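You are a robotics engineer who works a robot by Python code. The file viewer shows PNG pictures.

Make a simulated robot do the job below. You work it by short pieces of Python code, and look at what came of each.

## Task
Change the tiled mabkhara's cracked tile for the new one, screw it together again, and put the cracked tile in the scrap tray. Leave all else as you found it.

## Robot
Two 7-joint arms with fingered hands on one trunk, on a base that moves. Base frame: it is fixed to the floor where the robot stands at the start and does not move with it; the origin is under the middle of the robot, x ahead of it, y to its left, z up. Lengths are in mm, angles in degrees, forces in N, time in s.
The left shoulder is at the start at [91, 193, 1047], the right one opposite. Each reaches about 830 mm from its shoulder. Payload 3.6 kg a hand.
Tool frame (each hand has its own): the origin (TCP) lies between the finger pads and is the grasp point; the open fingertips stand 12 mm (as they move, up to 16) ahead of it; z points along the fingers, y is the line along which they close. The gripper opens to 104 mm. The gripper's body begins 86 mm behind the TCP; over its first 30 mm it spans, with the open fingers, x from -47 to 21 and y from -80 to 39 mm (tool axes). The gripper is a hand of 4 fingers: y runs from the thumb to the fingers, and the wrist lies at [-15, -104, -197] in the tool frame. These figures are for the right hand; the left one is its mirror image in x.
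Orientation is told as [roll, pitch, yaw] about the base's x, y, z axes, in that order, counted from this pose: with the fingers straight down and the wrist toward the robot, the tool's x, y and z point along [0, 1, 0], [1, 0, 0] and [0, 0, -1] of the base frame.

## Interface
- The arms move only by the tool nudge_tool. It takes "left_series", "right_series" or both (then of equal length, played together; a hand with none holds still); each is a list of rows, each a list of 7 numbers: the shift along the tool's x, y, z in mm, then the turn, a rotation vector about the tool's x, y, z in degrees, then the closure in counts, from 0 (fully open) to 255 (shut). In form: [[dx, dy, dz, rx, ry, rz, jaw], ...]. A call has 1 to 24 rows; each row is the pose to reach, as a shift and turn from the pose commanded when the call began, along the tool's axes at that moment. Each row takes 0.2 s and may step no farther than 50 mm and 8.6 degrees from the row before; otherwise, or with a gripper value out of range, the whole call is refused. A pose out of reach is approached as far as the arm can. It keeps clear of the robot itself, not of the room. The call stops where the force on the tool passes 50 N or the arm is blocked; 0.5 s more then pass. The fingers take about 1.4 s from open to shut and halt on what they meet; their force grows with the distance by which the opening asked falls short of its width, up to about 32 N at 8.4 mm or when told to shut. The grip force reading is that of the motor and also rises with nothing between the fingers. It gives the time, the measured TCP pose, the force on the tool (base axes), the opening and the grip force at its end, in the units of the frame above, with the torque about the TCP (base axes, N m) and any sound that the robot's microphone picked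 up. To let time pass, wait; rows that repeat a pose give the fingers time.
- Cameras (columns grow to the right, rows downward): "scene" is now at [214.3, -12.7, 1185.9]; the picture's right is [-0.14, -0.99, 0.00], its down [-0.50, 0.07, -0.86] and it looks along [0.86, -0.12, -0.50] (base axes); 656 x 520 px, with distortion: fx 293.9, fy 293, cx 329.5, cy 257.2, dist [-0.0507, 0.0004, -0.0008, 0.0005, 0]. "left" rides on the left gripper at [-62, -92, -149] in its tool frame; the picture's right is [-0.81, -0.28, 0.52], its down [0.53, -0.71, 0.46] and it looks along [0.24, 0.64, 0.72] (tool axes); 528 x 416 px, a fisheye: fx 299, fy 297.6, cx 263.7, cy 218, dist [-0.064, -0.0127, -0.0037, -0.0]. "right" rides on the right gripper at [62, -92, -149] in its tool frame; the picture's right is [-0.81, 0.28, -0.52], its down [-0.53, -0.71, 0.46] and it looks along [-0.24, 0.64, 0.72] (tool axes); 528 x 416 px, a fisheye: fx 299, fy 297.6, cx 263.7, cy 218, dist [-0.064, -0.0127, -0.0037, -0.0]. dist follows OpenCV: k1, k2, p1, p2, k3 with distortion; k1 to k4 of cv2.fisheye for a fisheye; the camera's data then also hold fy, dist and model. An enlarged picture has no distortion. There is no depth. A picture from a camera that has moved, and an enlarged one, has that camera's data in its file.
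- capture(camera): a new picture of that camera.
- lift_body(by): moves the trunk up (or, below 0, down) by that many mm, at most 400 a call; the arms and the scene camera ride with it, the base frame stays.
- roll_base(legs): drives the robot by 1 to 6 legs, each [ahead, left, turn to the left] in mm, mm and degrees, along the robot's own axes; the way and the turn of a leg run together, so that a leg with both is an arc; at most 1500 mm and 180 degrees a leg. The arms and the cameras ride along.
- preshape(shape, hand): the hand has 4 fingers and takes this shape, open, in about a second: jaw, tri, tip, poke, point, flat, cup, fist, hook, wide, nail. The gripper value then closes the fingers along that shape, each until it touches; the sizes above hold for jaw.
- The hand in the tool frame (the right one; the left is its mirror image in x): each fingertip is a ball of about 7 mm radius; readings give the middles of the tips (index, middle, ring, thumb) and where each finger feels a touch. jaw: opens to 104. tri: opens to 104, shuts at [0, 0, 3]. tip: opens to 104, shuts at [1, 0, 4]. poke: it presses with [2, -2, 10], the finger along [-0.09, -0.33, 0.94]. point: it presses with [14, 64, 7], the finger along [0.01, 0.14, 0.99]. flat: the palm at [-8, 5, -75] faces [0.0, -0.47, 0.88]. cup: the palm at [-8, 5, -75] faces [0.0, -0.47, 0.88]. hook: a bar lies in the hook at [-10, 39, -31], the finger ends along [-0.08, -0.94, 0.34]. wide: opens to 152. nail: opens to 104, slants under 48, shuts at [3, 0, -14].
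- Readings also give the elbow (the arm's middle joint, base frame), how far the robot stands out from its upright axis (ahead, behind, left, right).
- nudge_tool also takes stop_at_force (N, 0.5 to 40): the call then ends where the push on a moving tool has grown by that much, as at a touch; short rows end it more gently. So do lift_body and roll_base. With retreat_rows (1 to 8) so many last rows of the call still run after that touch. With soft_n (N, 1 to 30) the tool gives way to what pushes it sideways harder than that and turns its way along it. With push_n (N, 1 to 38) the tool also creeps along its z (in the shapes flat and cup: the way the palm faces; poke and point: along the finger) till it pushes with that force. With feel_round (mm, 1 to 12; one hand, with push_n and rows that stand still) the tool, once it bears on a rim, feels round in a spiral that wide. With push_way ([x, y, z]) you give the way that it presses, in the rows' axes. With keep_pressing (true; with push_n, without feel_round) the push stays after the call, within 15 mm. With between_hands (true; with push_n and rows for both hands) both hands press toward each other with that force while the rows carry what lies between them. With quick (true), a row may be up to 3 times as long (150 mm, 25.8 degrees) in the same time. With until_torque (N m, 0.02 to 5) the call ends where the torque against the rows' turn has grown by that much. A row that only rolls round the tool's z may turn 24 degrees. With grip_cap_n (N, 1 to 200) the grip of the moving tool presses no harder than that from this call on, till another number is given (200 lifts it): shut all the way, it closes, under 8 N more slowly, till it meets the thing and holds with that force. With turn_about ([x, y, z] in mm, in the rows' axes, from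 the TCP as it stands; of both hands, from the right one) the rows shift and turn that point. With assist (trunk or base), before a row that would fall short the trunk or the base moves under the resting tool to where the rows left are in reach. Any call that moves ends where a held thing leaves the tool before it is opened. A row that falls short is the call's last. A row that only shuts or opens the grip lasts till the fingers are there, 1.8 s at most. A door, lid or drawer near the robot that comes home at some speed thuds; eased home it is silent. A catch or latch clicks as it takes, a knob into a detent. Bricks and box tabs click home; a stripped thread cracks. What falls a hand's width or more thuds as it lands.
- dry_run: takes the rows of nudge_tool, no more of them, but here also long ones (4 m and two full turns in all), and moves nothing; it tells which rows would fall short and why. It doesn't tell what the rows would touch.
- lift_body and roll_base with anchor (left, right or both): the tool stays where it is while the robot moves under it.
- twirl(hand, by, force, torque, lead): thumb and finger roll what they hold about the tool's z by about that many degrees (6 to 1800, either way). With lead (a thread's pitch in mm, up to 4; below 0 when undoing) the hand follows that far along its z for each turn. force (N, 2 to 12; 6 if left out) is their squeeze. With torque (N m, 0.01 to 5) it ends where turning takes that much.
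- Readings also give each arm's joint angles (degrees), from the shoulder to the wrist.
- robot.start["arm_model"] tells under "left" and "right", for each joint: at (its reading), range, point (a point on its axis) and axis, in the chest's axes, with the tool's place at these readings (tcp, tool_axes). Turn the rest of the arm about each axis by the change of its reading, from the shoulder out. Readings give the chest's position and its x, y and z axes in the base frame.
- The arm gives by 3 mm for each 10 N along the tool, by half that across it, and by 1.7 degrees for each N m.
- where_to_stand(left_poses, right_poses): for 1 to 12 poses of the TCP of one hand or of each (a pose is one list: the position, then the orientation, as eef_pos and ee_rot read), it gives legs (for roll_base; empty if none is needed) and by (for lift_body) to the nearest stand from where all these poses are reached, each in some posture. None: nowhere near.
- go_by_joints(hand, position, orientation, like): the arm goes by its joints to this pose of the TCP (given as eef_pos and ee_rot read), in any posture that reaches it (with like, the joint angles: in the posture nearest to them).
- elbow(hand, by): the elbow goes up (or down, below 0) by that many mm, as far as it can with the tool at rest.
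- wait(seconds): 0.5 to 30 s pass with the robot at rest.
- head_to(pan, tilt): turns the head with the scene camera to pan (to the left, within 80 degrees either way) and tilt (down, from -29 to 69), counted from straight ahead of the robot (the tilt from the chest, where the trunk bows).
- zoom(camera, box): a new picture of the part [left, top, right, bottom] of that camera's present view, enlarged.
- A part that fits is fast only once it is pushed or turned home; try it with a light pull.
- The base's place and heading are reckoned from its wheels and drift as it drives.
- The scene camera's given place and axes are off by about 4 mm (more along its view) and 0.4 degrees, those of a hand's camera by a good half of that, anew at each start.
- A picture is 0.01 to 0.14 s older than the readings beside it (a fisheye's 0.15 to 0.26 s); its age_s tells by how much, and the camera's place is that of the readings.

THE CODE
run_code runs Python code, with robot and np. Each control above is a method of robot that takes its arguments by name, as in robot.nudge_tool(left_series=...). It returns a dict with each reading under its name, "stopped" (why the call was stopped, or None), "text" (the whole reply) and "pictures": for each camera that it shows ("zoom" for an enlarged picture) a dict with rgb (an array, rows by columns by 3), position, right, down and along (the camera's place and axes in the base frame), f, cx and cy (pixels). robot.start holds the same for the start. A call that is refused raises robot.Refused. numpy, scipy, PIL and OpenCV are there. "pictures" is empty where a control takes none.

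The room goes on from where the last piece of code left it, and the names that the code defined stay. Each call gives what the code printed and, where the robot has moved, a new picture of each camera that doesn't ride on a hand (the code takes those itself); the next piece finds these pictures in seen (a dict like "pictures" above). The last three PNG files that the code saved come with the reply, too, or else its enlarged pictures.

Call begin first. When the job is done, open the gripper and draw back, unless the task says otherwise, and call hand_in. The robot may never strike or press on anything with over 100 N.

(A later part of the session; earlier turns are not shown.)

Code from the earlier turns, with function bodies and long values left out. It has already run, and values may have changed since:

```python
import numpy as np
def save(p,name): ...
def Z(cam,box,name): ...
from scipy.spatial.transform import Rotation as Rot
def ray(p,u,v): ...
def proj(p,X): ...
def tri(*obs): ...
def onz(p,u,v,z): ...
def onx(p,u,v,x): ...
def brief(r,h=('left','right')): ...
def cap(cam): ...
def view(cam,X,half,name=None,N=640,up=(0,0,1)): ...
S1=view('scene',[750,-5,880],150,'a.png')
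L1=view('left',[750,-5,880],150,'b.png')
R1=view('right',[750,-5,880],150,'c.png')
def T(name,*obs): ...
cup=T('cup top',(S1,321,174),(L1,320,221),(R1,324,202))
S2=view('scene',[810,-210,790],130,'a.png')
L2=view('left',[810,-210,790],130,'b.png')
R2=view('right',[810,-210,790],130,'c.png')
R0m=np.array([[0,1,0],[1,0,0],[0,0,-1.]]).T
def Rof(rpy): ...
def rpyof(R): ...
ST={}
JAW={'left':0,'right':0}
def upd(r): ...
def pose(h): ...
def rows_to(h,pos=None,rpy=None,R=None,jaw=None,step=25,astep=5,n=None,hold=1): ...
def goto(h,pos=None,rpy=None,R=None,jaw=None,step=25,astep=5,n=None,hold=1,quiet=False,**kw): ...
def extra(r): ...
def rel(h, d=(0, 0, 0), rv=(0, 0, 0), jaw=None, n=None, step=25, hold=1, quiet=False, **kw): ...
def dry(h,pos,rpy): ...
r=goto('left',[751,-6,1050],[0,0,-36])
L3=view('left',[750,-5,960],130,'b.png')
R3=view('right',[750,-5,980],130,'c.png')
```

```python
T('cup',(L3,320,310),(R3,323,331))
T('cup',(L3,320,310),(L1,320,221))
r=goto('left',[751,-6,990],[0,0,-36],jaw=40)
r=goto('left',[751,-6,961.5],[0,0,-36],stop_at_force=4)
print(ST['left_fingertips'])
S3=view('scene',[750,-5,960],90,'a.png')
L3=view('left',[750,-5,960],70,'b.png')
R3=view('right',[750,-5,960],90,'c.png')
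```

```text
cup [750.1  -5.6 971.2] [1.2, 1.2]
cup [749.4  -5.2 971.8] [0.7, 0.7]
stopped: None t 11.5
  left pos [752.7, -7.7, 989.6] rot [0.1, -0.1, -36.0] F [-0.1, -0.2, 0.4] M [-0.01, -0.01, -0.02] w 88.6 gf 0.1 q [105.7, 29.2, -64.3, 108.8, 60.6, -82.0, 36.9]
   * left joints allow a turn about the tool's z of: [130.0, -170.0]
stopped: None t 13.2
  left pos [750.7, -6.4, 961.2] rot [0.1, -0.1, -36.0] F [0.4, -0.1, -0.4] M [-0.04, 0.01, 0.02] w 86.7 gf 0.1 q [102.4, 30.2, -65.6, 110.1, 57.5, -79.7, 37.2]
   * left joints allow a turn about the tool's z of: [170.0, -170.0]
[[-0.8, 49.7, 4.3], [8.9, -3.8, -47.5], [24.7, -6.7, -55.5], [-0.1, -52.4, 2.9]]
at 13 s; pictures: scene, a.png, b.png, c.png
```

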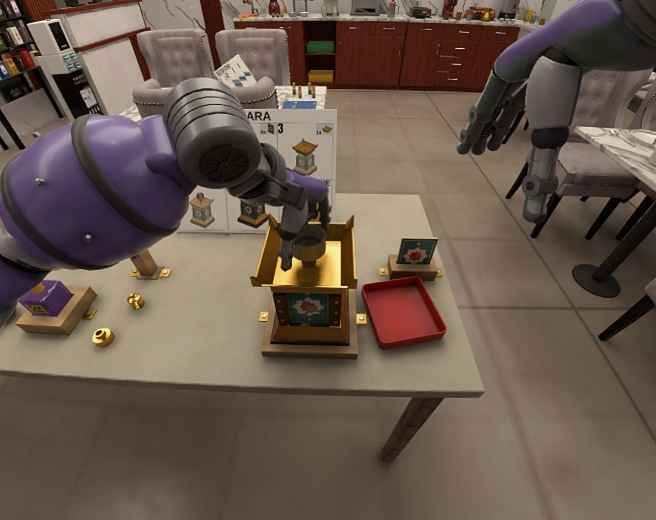

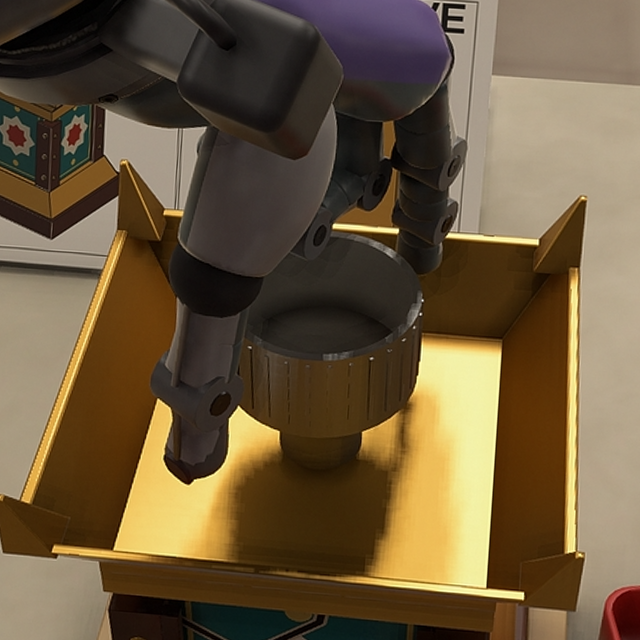

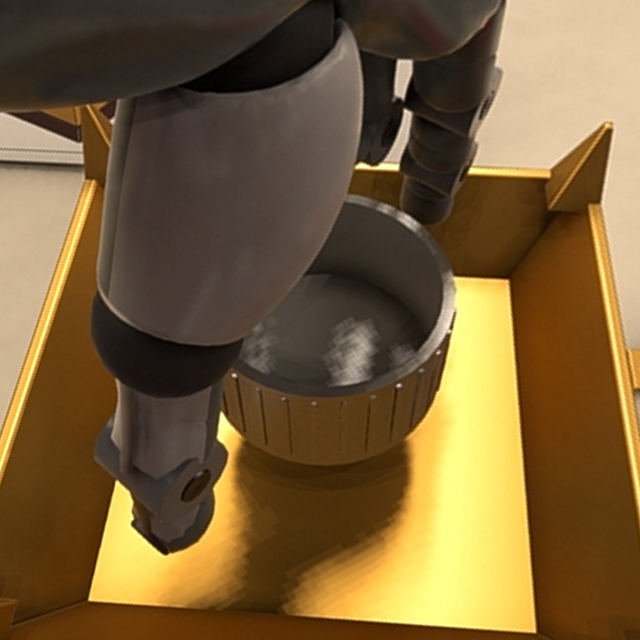

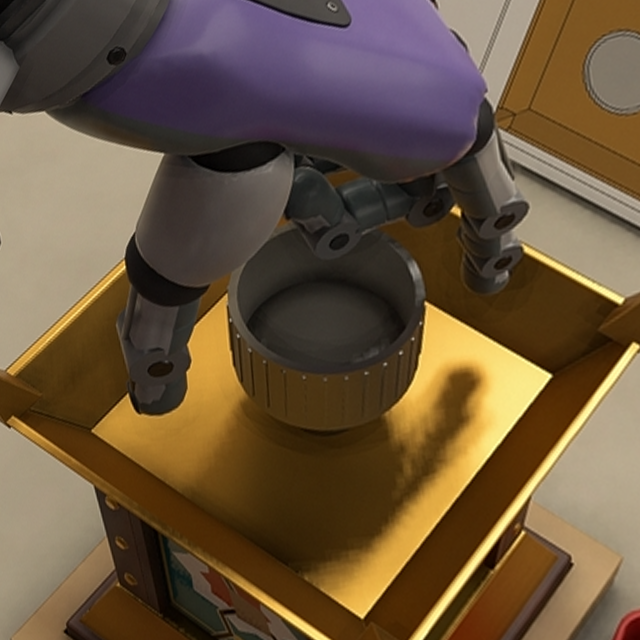

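```python
r=rel('left',jaw=255,hold=2,grip_cap_n=6)
print(r['text'])
S3=view('scene',[750,-5,960],70,'a.png')
L3=view('left',[750,-5,960],60,'b.png')
R3=view('right',[750,-5,960],70,'c.png')
```

```text
stopped: None t 15.7
  left pos [751.0, -6.4, 960.9] rot [0.1, 0.0, -36.0] F [-0.4, 0.5, -0.2] M [0.0, -0.02, 0.0] w 47.8 gf 5.3 q [102.4, 30.2, -65.6, 110.0, 57.5, -79.7, 37.1]
   * left_mean force: [0.13, -0.08, 0.0]
   * left_touch: [[-1.0, 23.9, 4.5], -, -, [-1.4, -29.5, 2.9]]
   * right_mean force: [-0.16, -0.08, -0.2]
   * left joints allow a turn about the tool's z of: [170.0, -170.0]
clock: 15.7
left_eef_pos: [751.0, -6.4, 960.9]
left_ee_rot: [0.1, 0.0, -36.0]
left_wrist_force: [-0.4, 0.5, -0.2]
left_mean force: [0.13, -0.08, 0.0]
left_moment: [0.0, -0.02, 0.0]
left_gripper_width: 47.8
left_finger_force: 5.3
left_shape: tip
left_fingertips: [[-0.2, 28.7, 4.2], [8.4, -3.8, -53.0], [25.4, -6.6, -61.0], [-0.8, -34.0, 3.0]]
left_touch: [[-1.0, 23.9, 4.5], -, -, [-1.4, -29.5, 2.9]]
left_joint angles: [102.4, 30.2, -65.6, 110.0, 57.5, -79.7, 37.1]
left_elbow: [574.2, 326.2, 1065.3]
right_eef_pos: [642.8, -183.2, 1128.6]
right_ee_rot: [-0.1, 0.1, -0.1]
right_wrist_force: [-0.4, -0.2, -0.2]
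right_mean force: [-0.16, -0.08, -0.2]
right_moment: [0.01, -0.01, 0.03]
right_gripper_width: 103.5
right_finger_force: 0.1
right_shape: jaw
right_fingertips: [[6.3, 58.8, 2.0], [-10.1, 59.7, 4.3], [-28.0, 58.5, -0.2], [0.0, -59.7, 1.7]]
right_joint angles: [117.7, 52.3, -42.8, 131.5, 81.1, -115.3, 67.4]
right_elbow: [509.4, -428.2, 1154.5]
left joints allow a turn about the tool's z of: [170.0, -170.0]
trunk travel left (down, up): [-376.0, 160.0]
robot x, y, heading: [228.2, 1.4, -0.1]
stands out: [578.0, 266.0, 397.0, 502.0]
chest position: [285.3, -1.0, 1151.3]
chest axes: [[0.8653, -0.0016, -0.5012], [0.0019, 1.0, 0.0], [0.5012, -0.001, 0.8654]]
head pan, tilt: [-5.1, 45.0]
at 16 s; pictures: scene, a.png, b.png, c.png
```

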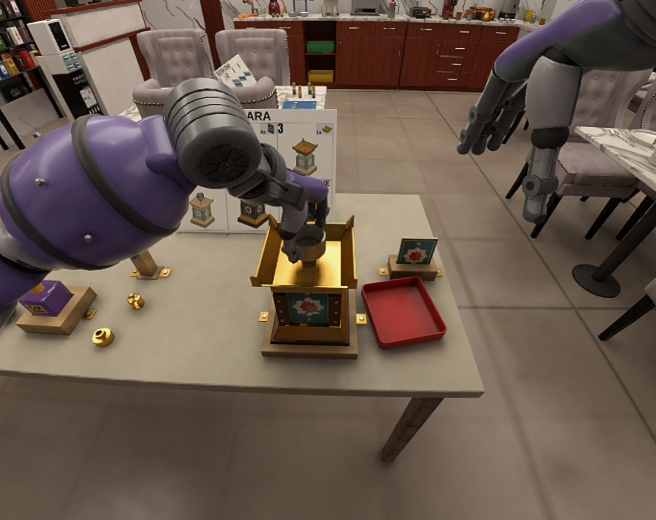

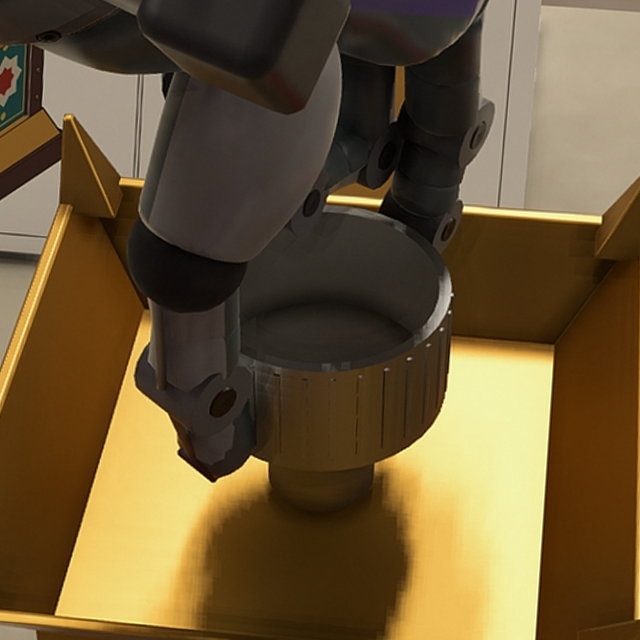

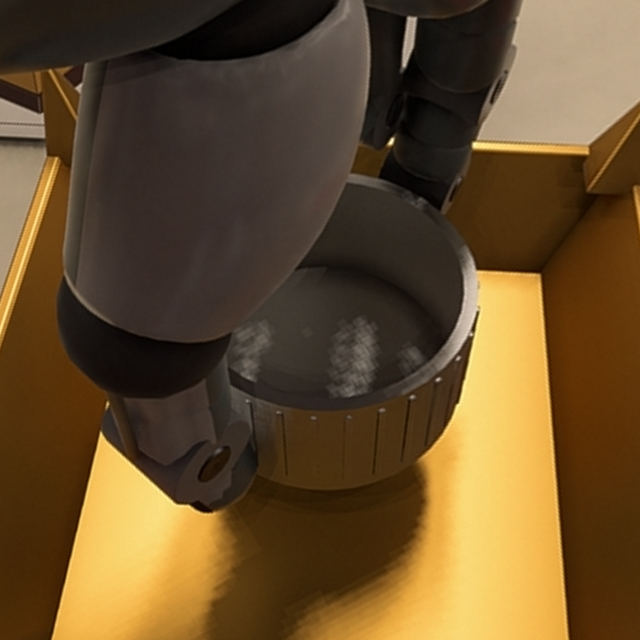

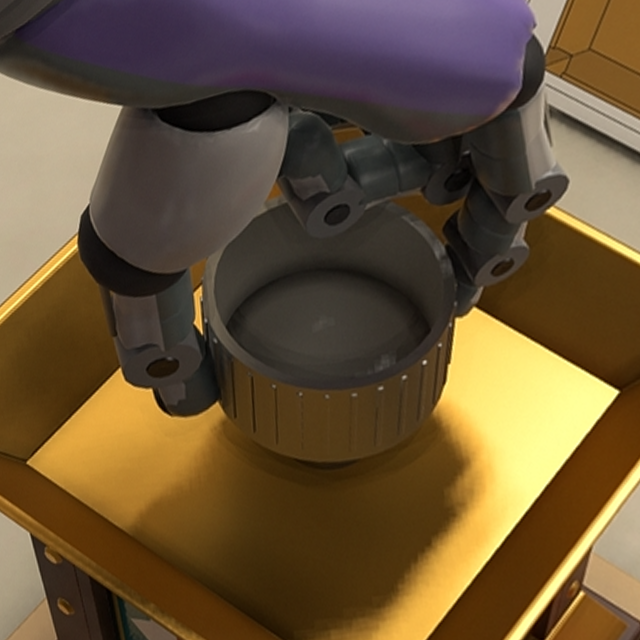

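```python
r=rel('left',jaw=100,hold=2,grip_cap_n=200,quiet=True)
r=rel('left',d=(-2.3,1.4,0),hold=2)
B0=view('right',[750,-5,960],60,'a.png')
r=upd(robot.twirl(hand='left',by=-90,force=10,lead=-1.5)); brief(r,('left',)); extra(r); print(r['left_fingertips'])
B1=view('right',[750,-5,960],60,'b.png')
```

```text
stopped: None t 18.1
  left pos [748.7, -4.3, 961.0] rot [0.1, -0.1, -36.0] F [0.4, 0.3, 0.4] M [0.0, 0.03, -0.01] w 64.9 gf 0.1 q [102.3, 30.6, -65.5, 110.8, 57.6, -79.9, 37.4]
   * left_mean force: [-0.34, 0.37, 0.38]
   * right_mean force: [0.39, -0.04, -0.1]
   * left joints allow a turn about the tool's z of: [180.0, -170.0]
stopped: None t 26.3
  left pos [745.7, -2.3, 961.8] rot [0.0, -0.1, 54.2] F [-1.1, 0.9, 0.7] M [0.02, -0.01, -0.02] w 60.3 gf 0.1 q [125.7, 7.8, -92.5, 92.3, 69.1, -115.1, 133.2]
   * left_mean force: [-1.0, -0.01, -0.51]
   * right_mean force: [0.02, 0.09, 0.07]
   * fingers rolled: -90.0
   * strokes: 2
[[0.2, 37.4, 3.5], [9.6, -4.2, -47.2], [25.6, -6.9, -56.3], [-0.6, -39.4, 3.1]]
at 26 s; pictures: scene, a.png, b.png
```

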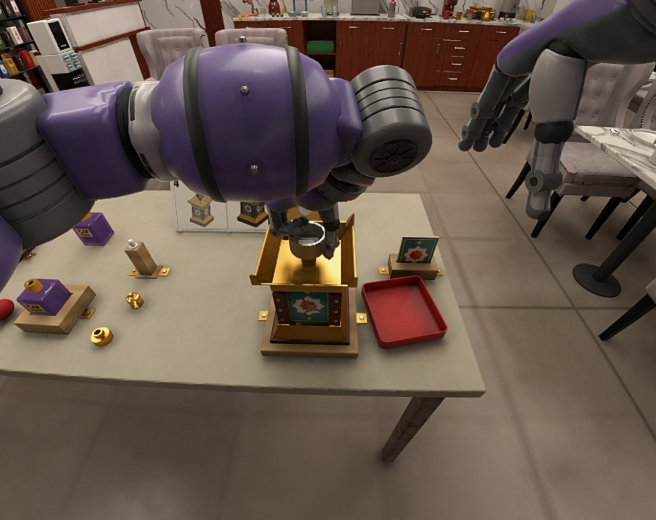

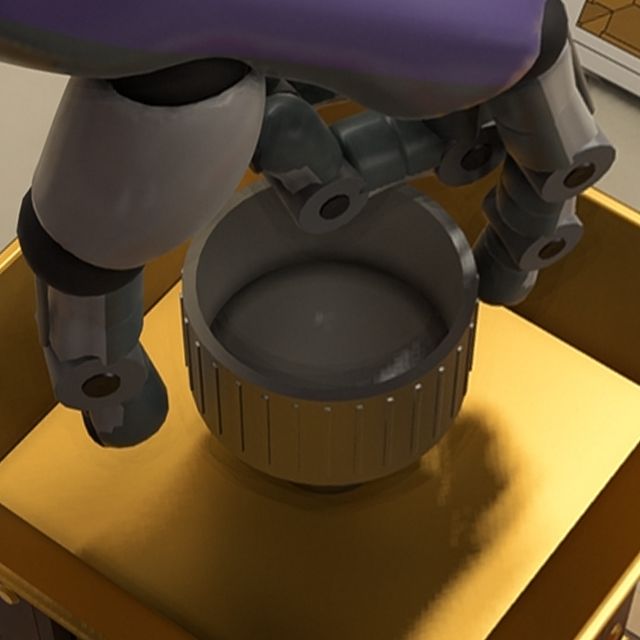

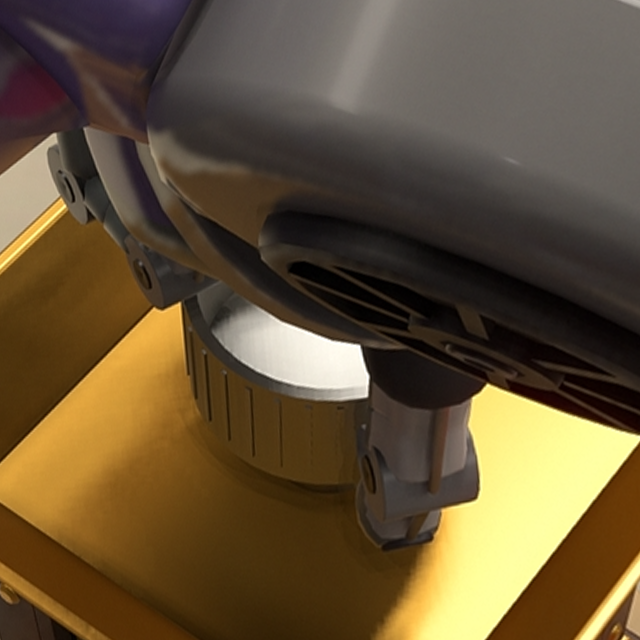

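```python
def touch_center(h):
    t=ST.get(h+'_touch'); print('   touch',t,'tips',ST[h+'_fingertips'])
    p,Rc=pose(h); f=np.array(ST[h+'_fingertips']); m=(f[0]+f[3])/2
    print('   mid tool',m.round(1),'base',(p+Rc@m).round(1))
JAW['left']=110
r=rel('left',jaw=255,hold=2,grip_cap_n=5); touch_center('left')
r=rel('left',jaw=85,hold=2,quiet=True)
C=np.array([748.5,-4.5,961.5])
r=goto('left',C,[0,0,-36],astep=8)
print(robot.dry_run(left_series=rows_to('left',C,[0,0,-130],astep=8))['text'])
```

```text
stopped: None t 28.0
  left pos [745.6, -2.1, 961.6] rot [0.0, -0.2, 54.3] F [-0.8, 0.4, -0.1] M [0.02, -0.01, 0.0] w 48.5 gf 4.9 q [125.7, 7.8, -92.5, 92.3, 69.1, -115.1, 133.3]
   * left_mean force: [-0.16, 0.38, 0.07]
   * left_touch: [[-1.1, 25.5, 4.2], -, -, [-1.0, -28.5, 2.9]]
   * right_mean force: [-0.09, -0.01, 0.01]
   * left joints allow a turn about the tool's z of: [270.0, -80.0]
   touch [[-1.1, 25.5, 4.2], None, None, [-1.0, -28.5, 2.9]] tips [[-0.1, 29.6, 4.4], [8.4, -3.2, -55.0], [25.3, -6.4, -62.4], [0.0, -33.6, 3.6]]
   mid tool [-0. -2.  4.] base [744.5  -3.7 957.6]
stopped: None t 33.5
  left pos [746.8, -4.5, 960.7] rot [-0.2, -0.2, -36.2] F [-0.4, 0.8, 0.0] M [0.01, -0.04, -0.01] w 68.4 gf 0.1 q [130.1, 33.8, -98.0, 110.7, 69.7, -57.8, 49.2]
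   * left joints allow a turn about the tool's z of: [170.0, -170.0]
every row is in reach
left fingertips at the last pose, as now bent (base frame): [[723.0, -37.0, 958.0], [759.0, -9.0, 1009.0], [773.0, -17.0, 1017.0], [777.0, 27.0, 959.0]]
at 34 s; pictures: scene
```

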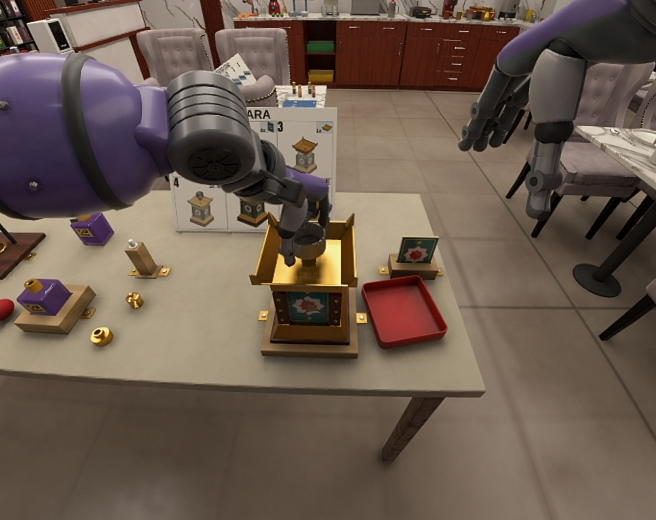

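```python
C=np.array([748.2,-5.8,961.5])
r=goto('left',C,[0,0,-130],astep=8)
r=goto('left',C,[0,0,-130],quiet=True)
r=rel('left',jaw=255,hold=2,grip_cap_n=10); touch_center('left')
for i in range(3):
    r=rel('left',d=(0,0,0.25),rv=(0,0,40),hold=2,n=5)
    if r['stopped']: break
touch_center('left')
B1=view('right',[750,-5,950],60,'b.png')
```

```text
stopped: None t 36.4
  left pos [748.4, -6.6, 961.9] rot [-0.3, -0.1, -129.7] F [-0.9, 0.4, -0.5] M [-0.01, 0.03, -0.01] w 68.4 gf 0.2 q [119.2, 16.7, -83.2, 63.6, 122.9, -90.2, -81.1]
   * left joints allow a turn about the tool's z of: [80.0, -250.0]
stopped: None t 39.7
  left pos [748.0, -5.9, 961.4] rot [-0.1, 0.3, -130.3] F [0.1, -0.2, -0.8] M [0.04, -0.01, -0.02] w 47.7 gf 9.9 q [119.2, 16.9, -83.2, 64.1, 122.5, -90.2, -81.4]
   * left_mean force: [0.0, -0.17, -0.05]
   * left_touch: [[0.9, 27.8, 4.0], -, -, [0.7, -24.8, 2.7]]
   * right_mean force: [0.0, -0.03, -0.07]
   * left joints allow a turn about the tool's z of: [80.0, -250.0]
   touch [[0.9, 27.8, 4.0], None, None, [0.7, -24.8, 2.7]] tips [[0.2, 32.0, 4.9], [8.7, -3.7, -58.5], [24.7, -5.5, -65.0], [-0.4, -30.0, 2.8]]
   mid tool [-0.1  1.   3.8] base [747.3  -6.6 957.5]
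stopped: None t 41.2
  left pos [747.7, -5.6, 961.8] rot [-0.2, 0.0, -90.1] F [-0.6, 0.5, -1.1] M [0.08, 0.0, -0.05] w 46.9 gf 10.6 q [119.9, 30.9, -86.1, 88.5, 111.0, -63.0, -36.9]
   * left_mean force: [-0.23, 0.66, -0.73]
   * left_touch: [[-0.2, 26.9, 4.6], -, -, [-0.1, -25.5, 3.8]]
   * right_mean force: [-0.7, -0.31, 0.04]
   * left joints allow a turn about the tool's z of: [120.0, -210.0]
stopped: None t 42.7
  left pos [748.0, -6.0, 961.9] rot [0.0, 0.0, -50.1] F [-2.9, 2.1, 0.6] M [0.0, 0.01, -0.01] w 46.0 gf 9.8 q [129.3, 34.9, -98.3, 106.5, 80.5, -51.0, 27.0]
   * left_mean force: [-2.63, 2.2, 0.38]
   * left_touch: [[-0.1, 26.6, 4.8], -, -, [-1.1, -26.8, 2.4]]
   * right_mean force: [-0.07, 0.26, -0.2]
   * left joints allow a turn about the tool's z of: [160.0, -170.0]
stopped: None t 44.3
  left pos [747.9, -5.7, 961.1] rot [0.1, -0.1, -10.1] F [-4.5, 2.7, 0.9] M [0.01, 0.06, -0.03] w 45.1 gf 10.0 q [135.2, 26.9, -101.8, 112.4, 63.0, -72.5, 82.3]
   * left_mean force: [-3.15, 3.27, 0.49]
   * left_touch: [[0.5, 24.7, 4.3], -, -, [-0.3, -27.0, 2.6]]
   * right_mean force: [0.02, -0.22, 0.22]
   * left joints allow a turn about the tool's z of: [200.0, -130.0]
   touch [[0.5, 24.7, 4.3], None, None, [-0.3, -27.0, 2.6]] tips [[0.2, 30.9, 3.4], [8.8, -2.3, -59.3], [24.6, -5.1, -66.3], [1.0, -32.1, 3.0]]
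   mid tool [ 0.6 -0.6  3.2] base [747.4  -5.  957.9]
at 44 s; pictures: scene, b.png
```

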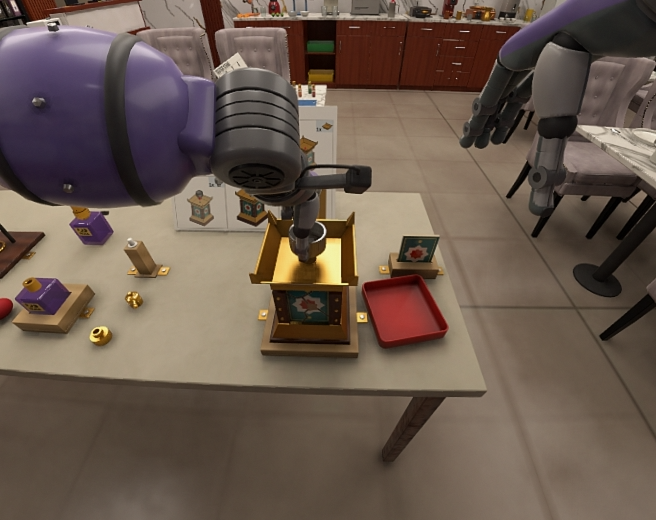

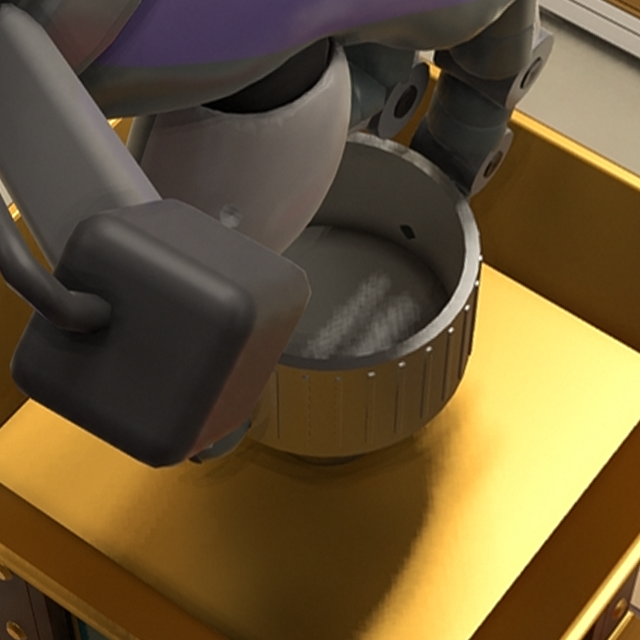

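```python
def mf(r,h): return np.array(r.get(h+'_mean force',r[h+'_wrist_force']))
def pulltest(h='left',dz=2.5):
    z0=pose(h)[0][2]
    r=rel(h,d=(0,0,dz),n=3,hold=3,quiet=True)
    f=mf(r,h); print('  pull: z',z0,'->',r[h+'_eef_pos'][2],'F',f,'w',r[h+'_gripper_width'])
    return f
f=pulltest()
total=210
zc=961.5
for k in range(3):
    if f[2]>-2.0: print('free?'); break
    rel('left',d=(0,0,-2.5),quiet=True)
    rel('left',jaw=85,hold=2,quiet=True)
    zc+=0.6
    goto('left',[747.8,-5.8,zc],[0,0,-130],astep=8,quiet=True)
    goto('left',[747.5,-6.2,zc],[0,0,-130],quiet=True)
    r=rel('left',jaw=255,hold=2,grip_cap_n=10,quiet=True)
    r=rel('left',d=(-0.6,1.0,0.8),rv=(0,0,120),n=16,hold=3)
    total+=120; print('total',total)
    f=pulltest()
B1=view('right',[750,-5,950],60,'b.png')
```

```text
pull: z 961.1 -> 961.6 F [-3.23  2.75 -0.16] w 44.9
free?
at 46 s; pictures: scene, b.png
```

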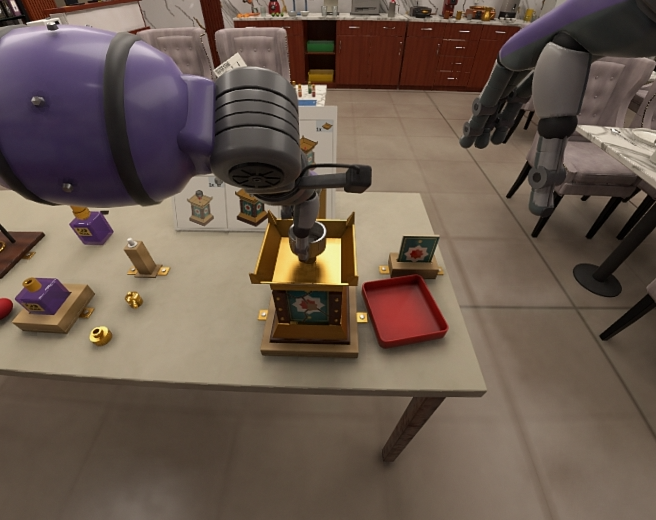

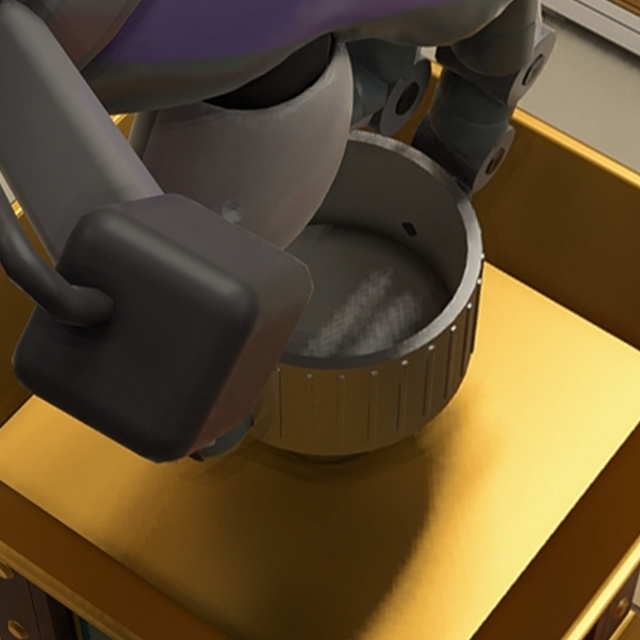

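```python
r=rel('left',d=(-1,1,0),hold=3)
r=rel('left',d=(0,0,6),n=6,hold=3,stop_at_force=3)
print(ST['left_fingertips'])
B1=view('right',[750,-5,950],60,'b.png')
```

```text
stopped: None t 46.5
  left pos [746.8, -3.8, 963.4] rot [0.1, 0.0, -10.2] F [-1.1, 0.9, 0.2] M [0.05, -0.02, -0.06] w 45.2 gf 10.0 q [135.3, 27.1, -101.7, 112.7, 63.0, -72.6, 82.3]
   * left_mean force: [-2.18, 1.89, 0.11]
   * left_touch: [[1.2, 26.3, 4.3], -, -, [-0.3, -27.2, 2.8]]
   * right_mean force: [0.17, 0.18, 0.12]
   * left joints allow a turn about the tool's z of: [200.0, -130.0]
stopped: stopped in row 3 (left hand): the force on the tool changed by as much as was asked; the commanded pose now lies on the row's line, as far along as the tool got t 47.5
  left pos [746.4, -3.8, 963.2] rot [0.1, -0.1, -10.2] F [-2.4, 0.4, -3.5] M [-0.01, -0.05, -0.02] w 45.3 gf 10.2 q [135.1, 27.2, -101.6, 112.8, 62.9, -72.6, 82.2]
   * left_touch: [[0.0, 26.3, 3.7], -, -, [-1.5, -26.3, 3.2]]
   * left joints allow a turn about the tool's z of: [200.0, -130.0]
   * stopped in row 3 (left hand): the force on the tool changed by as much as was asked; the commanded pose now lies on the row's line, as far along as the tool got
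[[0.6, 31.3, 3.8], [8.8, -2.3, -59.3], [24.6, -5.1, -66.3], [-0.1, -32.6, 2.8]]
at 48 s; pictures: scene, b.png
```

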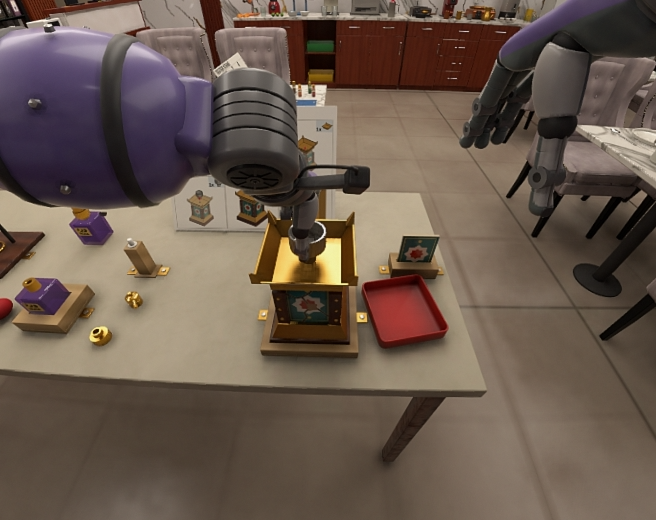

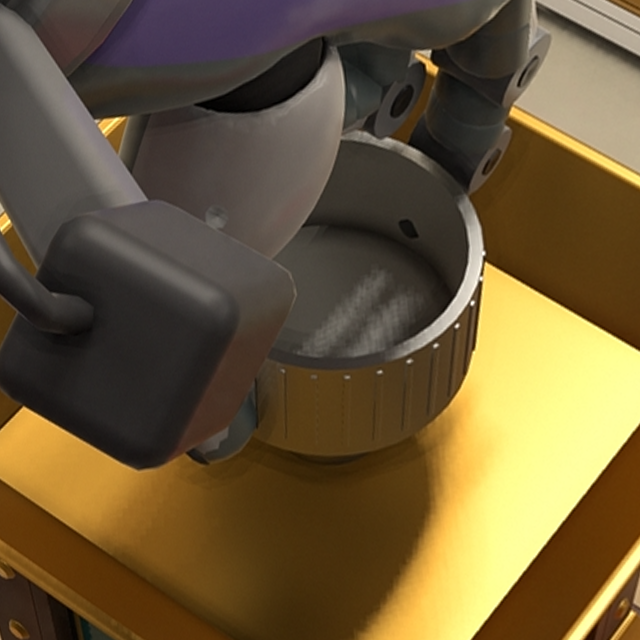

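```python
def pulltest(h='left',dz=7):
    z0=pose(h)[0][2]
    rows=[[0,0,-dz*k/7,0,0,0,255] for k in range(1,8)]; rows+=[rows[-1]]*2
    r=upd(robot.nudge_tool(**{h+'_series':rows},stop_at_force=3.5))
    f=mf(r,h); print('  pull: z',z0,'->',r[h+'_eef_pos'][2],'F',f,'w',r[h+'_gripper_width'],'stopped',bool(r['stopped']))
    return bool(r['stopped']) or f[2]<-2.5
def undo_stroke():
    global total,zc
    rel('left',d=(0,0,-1),jaw=85,n=1,hold=2,quiet=True)
    goto('left',[747.8,-5.8,zc],[0,0,-130],astep=8,quiet=True)
    goto('left',[747.5,-6.2,zc],[0,0,-130],quiet=True)
    r=rel('left',jaw=255,hold=2,grip_cap_n=8,quiet=True)
    r=rel('left',d=(-1.2,1.8,0.8),rv=(0,0,120),n=16,hold=3,quiet=True)
    total+=120; zc+=0.6; print('total',total,r['left_eef_pos'],mf(r,'left'),r['left_moment'])
    return pulltest()
for k in range(3):
    held=undo_stroke()
    if not held: break
B1=view('right',[750,-5,950],60,'b.png')
```

```text
total 330 [747.6, -5.0, 960.9] [-3.53 -2.58  0.22] [0.0, 0.0, -0.03]
  pull: z 960.9 -> 961.0 F [-2.4 -1.4 -0.8] w 47.3 stopped True
total 450 [745.8, -5.7, 962.8] [ 2.89 -1.07 -0.04] [0.01, -0.04, -0.05]
  pull: z 962.8 -> 962.9 F [ 0.8 -0.7  0.4] w 47.5 stopped True
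total 570 [745.8, -5.5, 963.4] [-0.46 -2.04  0.31] [-0.05, 0.01, -0.01]
  pull: z 963.4 -> 963.6 F [ 0.7 -3.4 -0.6] w 46.9 stopped True
at 87 s; pictures: scene, b.png
```

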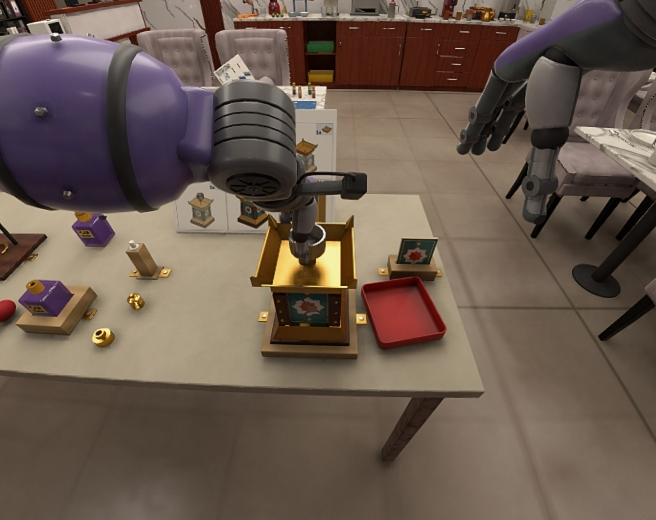

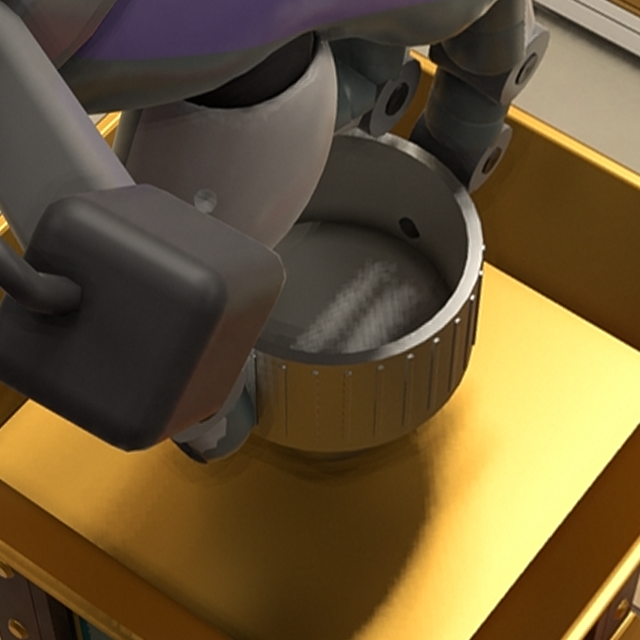

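```python
for k in range(3):
    held=undo_stroke()
    if not held: break
B1=view('right',[750,-5,950],60,'b.png')
```

```text
total 690 [747.0, -5.3, 964.5] [ 1.5  -1.45  1.99] [-0.02, 0.02, -0.01]
  pull: z 964.5 -> 964.9 F [ 0.3 -0.8 -0.3] w 46.3 stopped True
total 810 [746.1, -4.6, 964.5] [-1.32 -1.15 -0.81] [0.03, 0.0, -0.05]
  pull: z 964.5 -> 964.6 F [-1.2 -1.7 -0.8] w 47.0 stopped True
total 930 [747.9, -5.1, 965.3] [-0.06 -0.16  0.  ] [-0.02, 0.0, -0.03]
  pull: z 965.3 -> 965.5 F [ 0.4 -0.4  0.3] w 46.7 stopped True
at 127 s; pictures: scene, b.png
```

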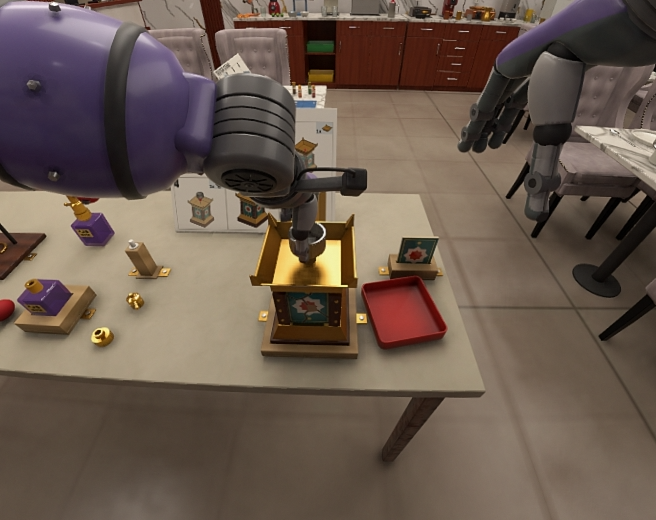

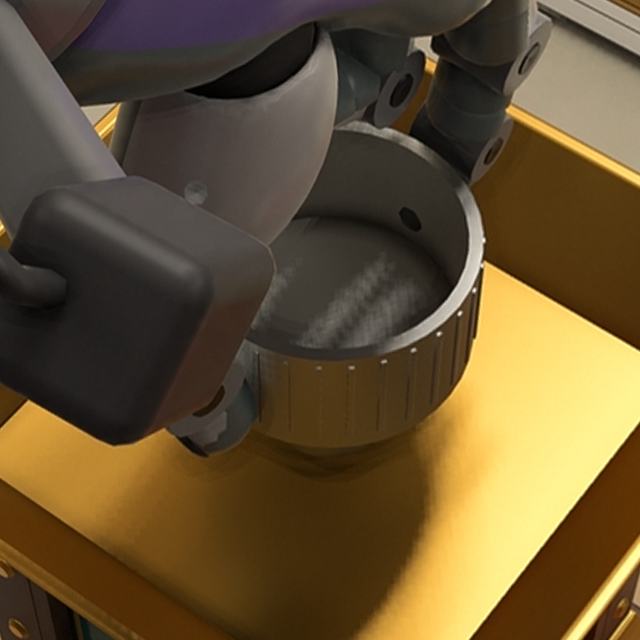

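```python
zc-=0.4
for k in range(3):
    held=undo_stroke()
    if not held: break
B1=view('right',[750,-5,950],60,'b.png')
```

```text
total 1050 [747.6, -6.8, 966.4] [ 1.99  2.35 -0.03] [0.01, 0.0, 0.02]
  pull: z 966.4 -> 966.7 F [1.1 0.2 0.3] w 46.2 stopped True
total 1170 [746.9, -4.1, 965.7] [-2.24 -0.65  0.04] [-0.01, 0.04, -0.02]
  pull: z 965.7 -> 965.7 F [-1.2 -1.  -0.5] w 45.3 stopped True
total 1290 [745.5, -4.2, 967.9] [-0.74 -2.71  0.14] [-0.04, -0.01, -0.07]
  pull: z 967.9 -> 968.0 F [ 0.3 -4.  -0.7] w 47.4 stopped True
at 167 s; pictures: scene, b.png
```

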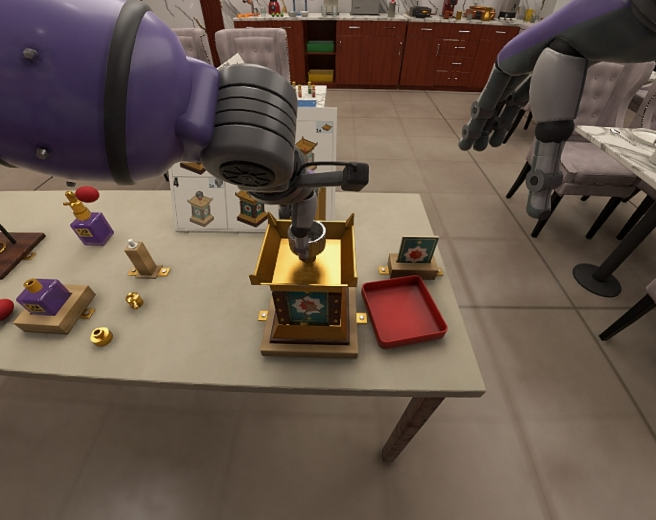

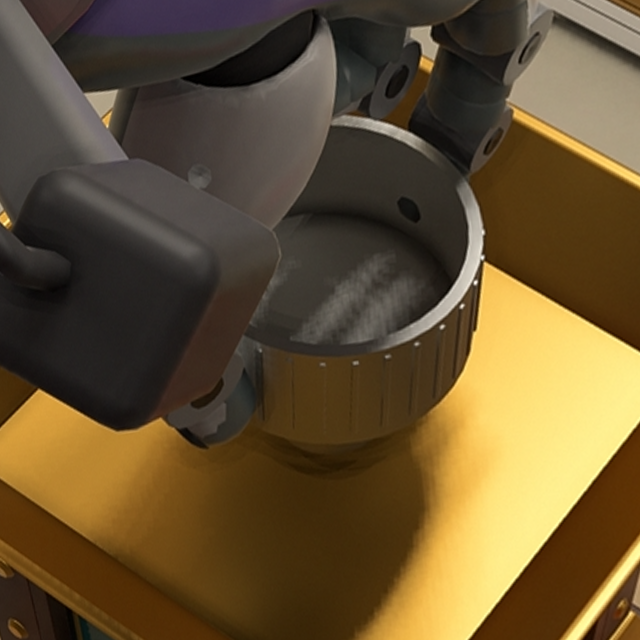

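```python
print(ST['left_elbow'],ST['left_joint angles'])
def undo_stroke():
    global total,zc
    rel('left',d=(0,0,-0.5),jaw=85,n=1,hold=2,quiet=True)
    goto('left',[747.8,-5.8,zc],[0,0,-130],astep=8,quiet=True)
    if ST['left_elbow'][2]>1180: upd(robot.elbow(hand='left',by=1130-ST['left_elbow'][2]))
    goto('left',[747.5,-6.2,zc],[0,0,-130],quiet=True)
    r=rel('left',jaw=255,hold=2,grip_cap_n=6,quiet=True)
    r=rel('left',d=(-0.8,1.2,0.5),rv=(0,0,120),n=16,hold=3,quiet=True)
    total+=120; zc+=0.42; print('total',total,r['left_eef_pos'],mf(r,'left'),r['left_moment'],r['left_elbow'])
    return pulltest()
zc=966
for k in range(3):
    held=undo_stroke()
    if not held: break
B1=view('right',[750,-5,950],60,'b.png')
```

```text
[571.7, 291.0, 1264.0] [148.7, 23.3, -116.8, 113.0, 69.1, -59.9, 88.3]
total 1410 [746.4, -5.1, 967.9] [0.33 0.52 0.19] [0.04, -0.01, -0.03] [571.4, 287.5, 1266.1]
  pull: z 967.9 -> 968.4 F [-1.2 -0.4 -1.1] w 47.5 stopped True
total 1530 [745.4, -5.3, 966.3] [ 1.81 -0.2  -0.19] [0.0, -0.01, 0.01] [574.0, 291.4, 1265.2]
  pull: z 966.3 -> 973.3 F [-0.15 -0.23 -1.23] w 46.7 stopped False
at 193 s; pictures: scene, b.png
```

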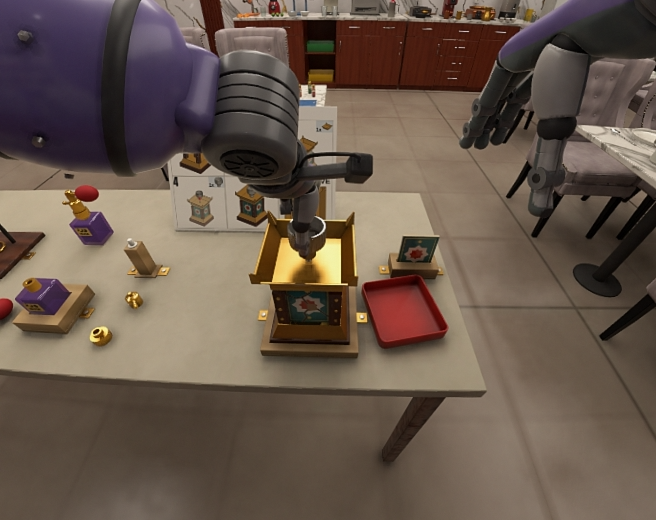

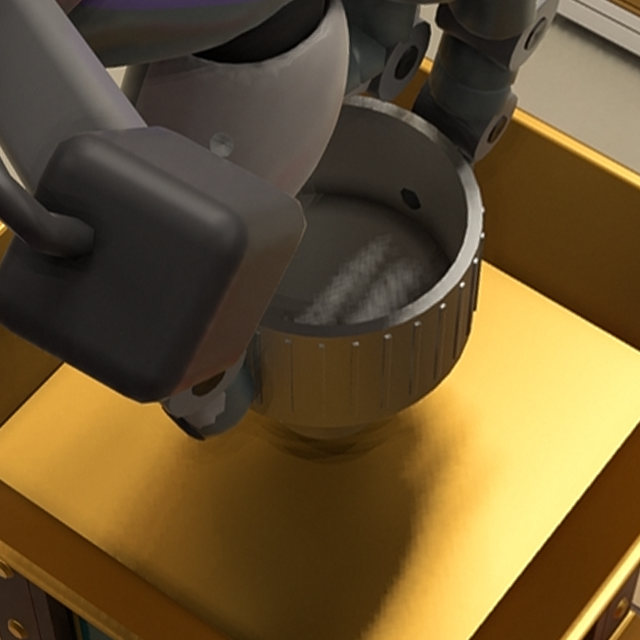

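```python
cup_free_pose=(np.array([745.4,-5.3,966.3]),[0,0,-10])
r=rel('left',d=(0,0,16),n=4,hold=1,grip_cap_n=8,quiet=True)
r=rel('left',d=(0,0,44),n=5,hold=3)
S4=view('scene',[750,-5,965],80,'a.png')
R4=view('right',[750,-5,965],80,'b.png')
```

```text
stopped: None t 196.2
  left pos [747.9, -7.0, 1033.7] rot [-0.1, 0.1, -9.8] F [-0.1, 0.2, -1.0] M [-0.01, -0.02, -0.04] w 46.7 gf 7.9 q [152.8, 24.8, -109.4, 109.7, 79.1, -65.6, 79.4]
   * left_mean force: [-0.35, -0.13, -0.83]
   * left_touch: [[-0.1, 25.1, 3.7], -, -, [-0.2, -27.3, 3.1]]
   * right_mean force: [-0.05, -0.12, -0.03]
   * left joints allow a turn about the tool's z of: [150.0, -130.0]
at 196 s; pictures: scene, a.png, b.png
```

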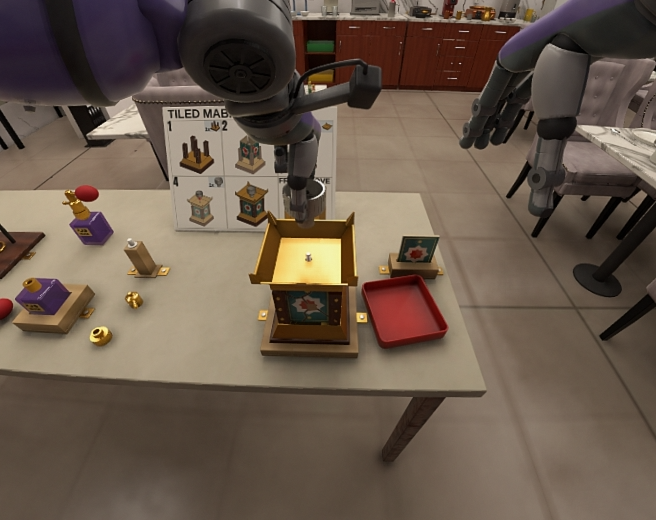

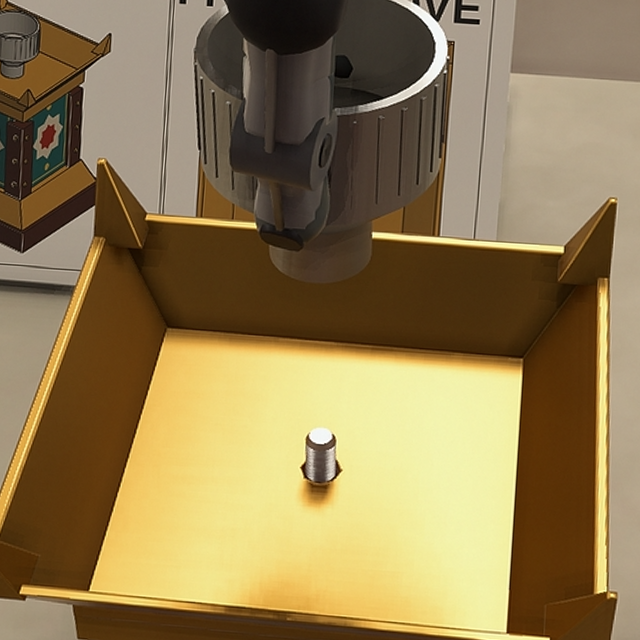

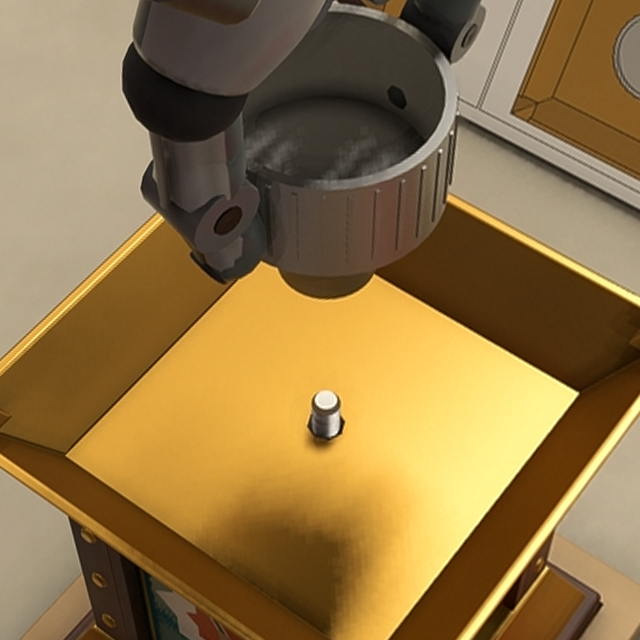

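```python
stud=T('stud top',(S4,321,436),(R4,325,400))
T('hole',(S4,321,471),(R4,325,426))
r=goto('left',[800,150,1040],[0,0,-10],quiet=True)
r=upd(robot.elbow(hand='left',by=-120)); brief(r,('left',)); print(r['left_elbow'])
r=goto('left',[885,175,900],[0,0,-10])
r=goto('left',[885,175,815],[0,0,-10],step=15)
S5=view('scene',[850,175,790],130,'a.png')
L5=view('left',[885,175,780],80,'b.png')
```

```text
stud top [754.1  -4.7 921.3] [0.9, 0.9]
hole [754.2  -4.7 907.9] [0.9, 0.9]
stopped: None t 199.9
  left pos [796.9, 151.5, 1043.0] rot [0.3, 0.2, -9.9] F [-0.2, 0.1, -1.1] M [0.02, -0.03, 0.01] w 46.5 gf 7.8 q [117.1, 46.6, -65.9, 106.0, 66.3, -86.3, 45.3]
[536.4, 399.7, 1132.5]
stopped: None t 201.9
  left pos [886.9, 174.4, 896.9] rot [-0.2, -0.1, -10.0] F [0.8, 0.1, -1.1] M [-0.04, 0.01, -0.04] w 46.4 gf 7.3 q [103.4, 40.6, -71.1, 83.7, 56.7, -64.3, 34.0]
   * left_touch: [[-1.0, 25.3, 3.7], -, -, [-0.4, -27.4, 2.9]]
   * left joints allow a turn about the tool's z of: [70.0, -110.0]
stopped: None t 203.4
  left pos [882.3, 174.6, 815.3] rot [-0.1, -0.1, -10.0] F [0.6, 0.5, -1.7] M [0.02, 0.03, -0.02] w 46.1 gf 8.3 q [94.9, 39.3, -72.3, 80.5, 50.3, -55.8, 35.4]
   * left_touch: [[0.4, 24.9, 3.7], -, -, [0.5, -27.2, 3.3]]
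   * left joints allow a turn about the tool's z of: [70.0, -100.0]
at 203 s; pictures: scene, a.png, b.png
```

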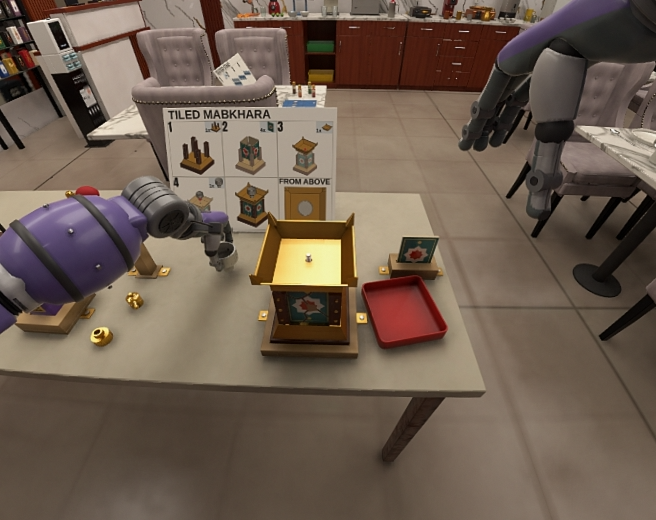

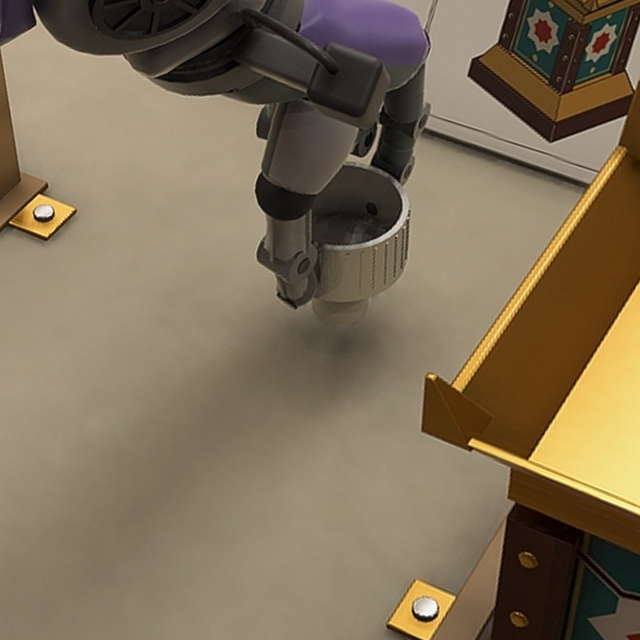

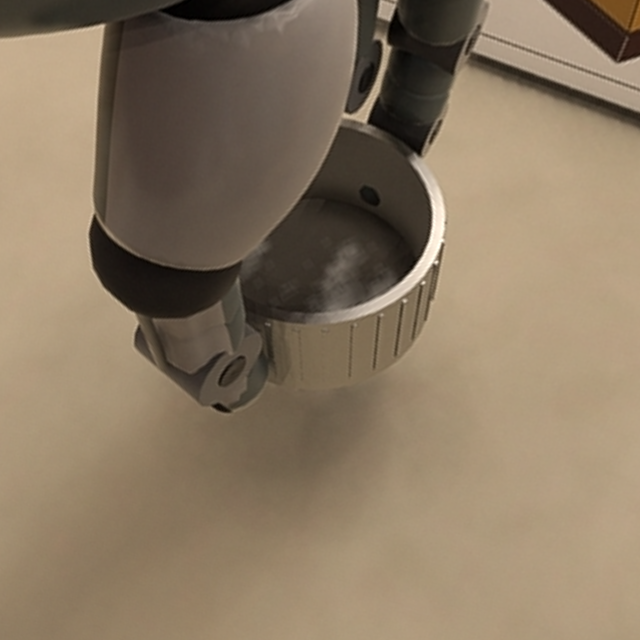

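```python
r=rel('left',d=(0,0,-35),n=22,hold=1,stop_at_force=2)
r=upd(robot.wait(seconds=0.6)); brief(r,('left',)); extra(r)
S5=view('scene',[885,175,785],60,'a.png')
```

```text
stopped: stopped in row 13 (left hand): the force on the tool changed by as much as was asked; the commanded pose now lies on the row's line, as far along as the tool got t 206.4
  left pos [885.3, 175.3, 799.1] rot [-0.1, -0.1, -10.0] F [-0.1, -0.1, 0.6] M [-0.01, 0.06, 0.0] w 46.1 gf 7.9 q [93.5, 38.2, -72.4, 78.4, 49.4, -54.0, 35.0]
   * left_touch: [[0.0, 25.0, 4.2], -, -, [0.3, -26.9, 2.7]]
   * left joints allow a turn about the tool's z of: [70.0, -100.0]
   * stopped in row 13 (left hand): the force on the tool changed by as much as was asked; the commanded pose now lies on the row's line, as far along as the tool got
stopped: None t 207.0
  left pos [885.3, 175.3, 799.2] rot [-0.1, -0.1, -10.0] F [-0.1, -0.3, -0.3] M [0.02, -0.02, -0.01] w 46.1 gf 7.6 q [93.5, 38.2, -72.4, 78.4, 49.4, -54.0, 35.1]
   * left_mean force: [-0.27, -0.01, 0.03]
   * left_touch: [[-0.2, 25.0, 3.9], -, -, [0.5, -27.1, 2.9]]
   * right_mean force: [-0.03, 0.22, -0.07]
at 207 s; pictures: scene, a.png
```

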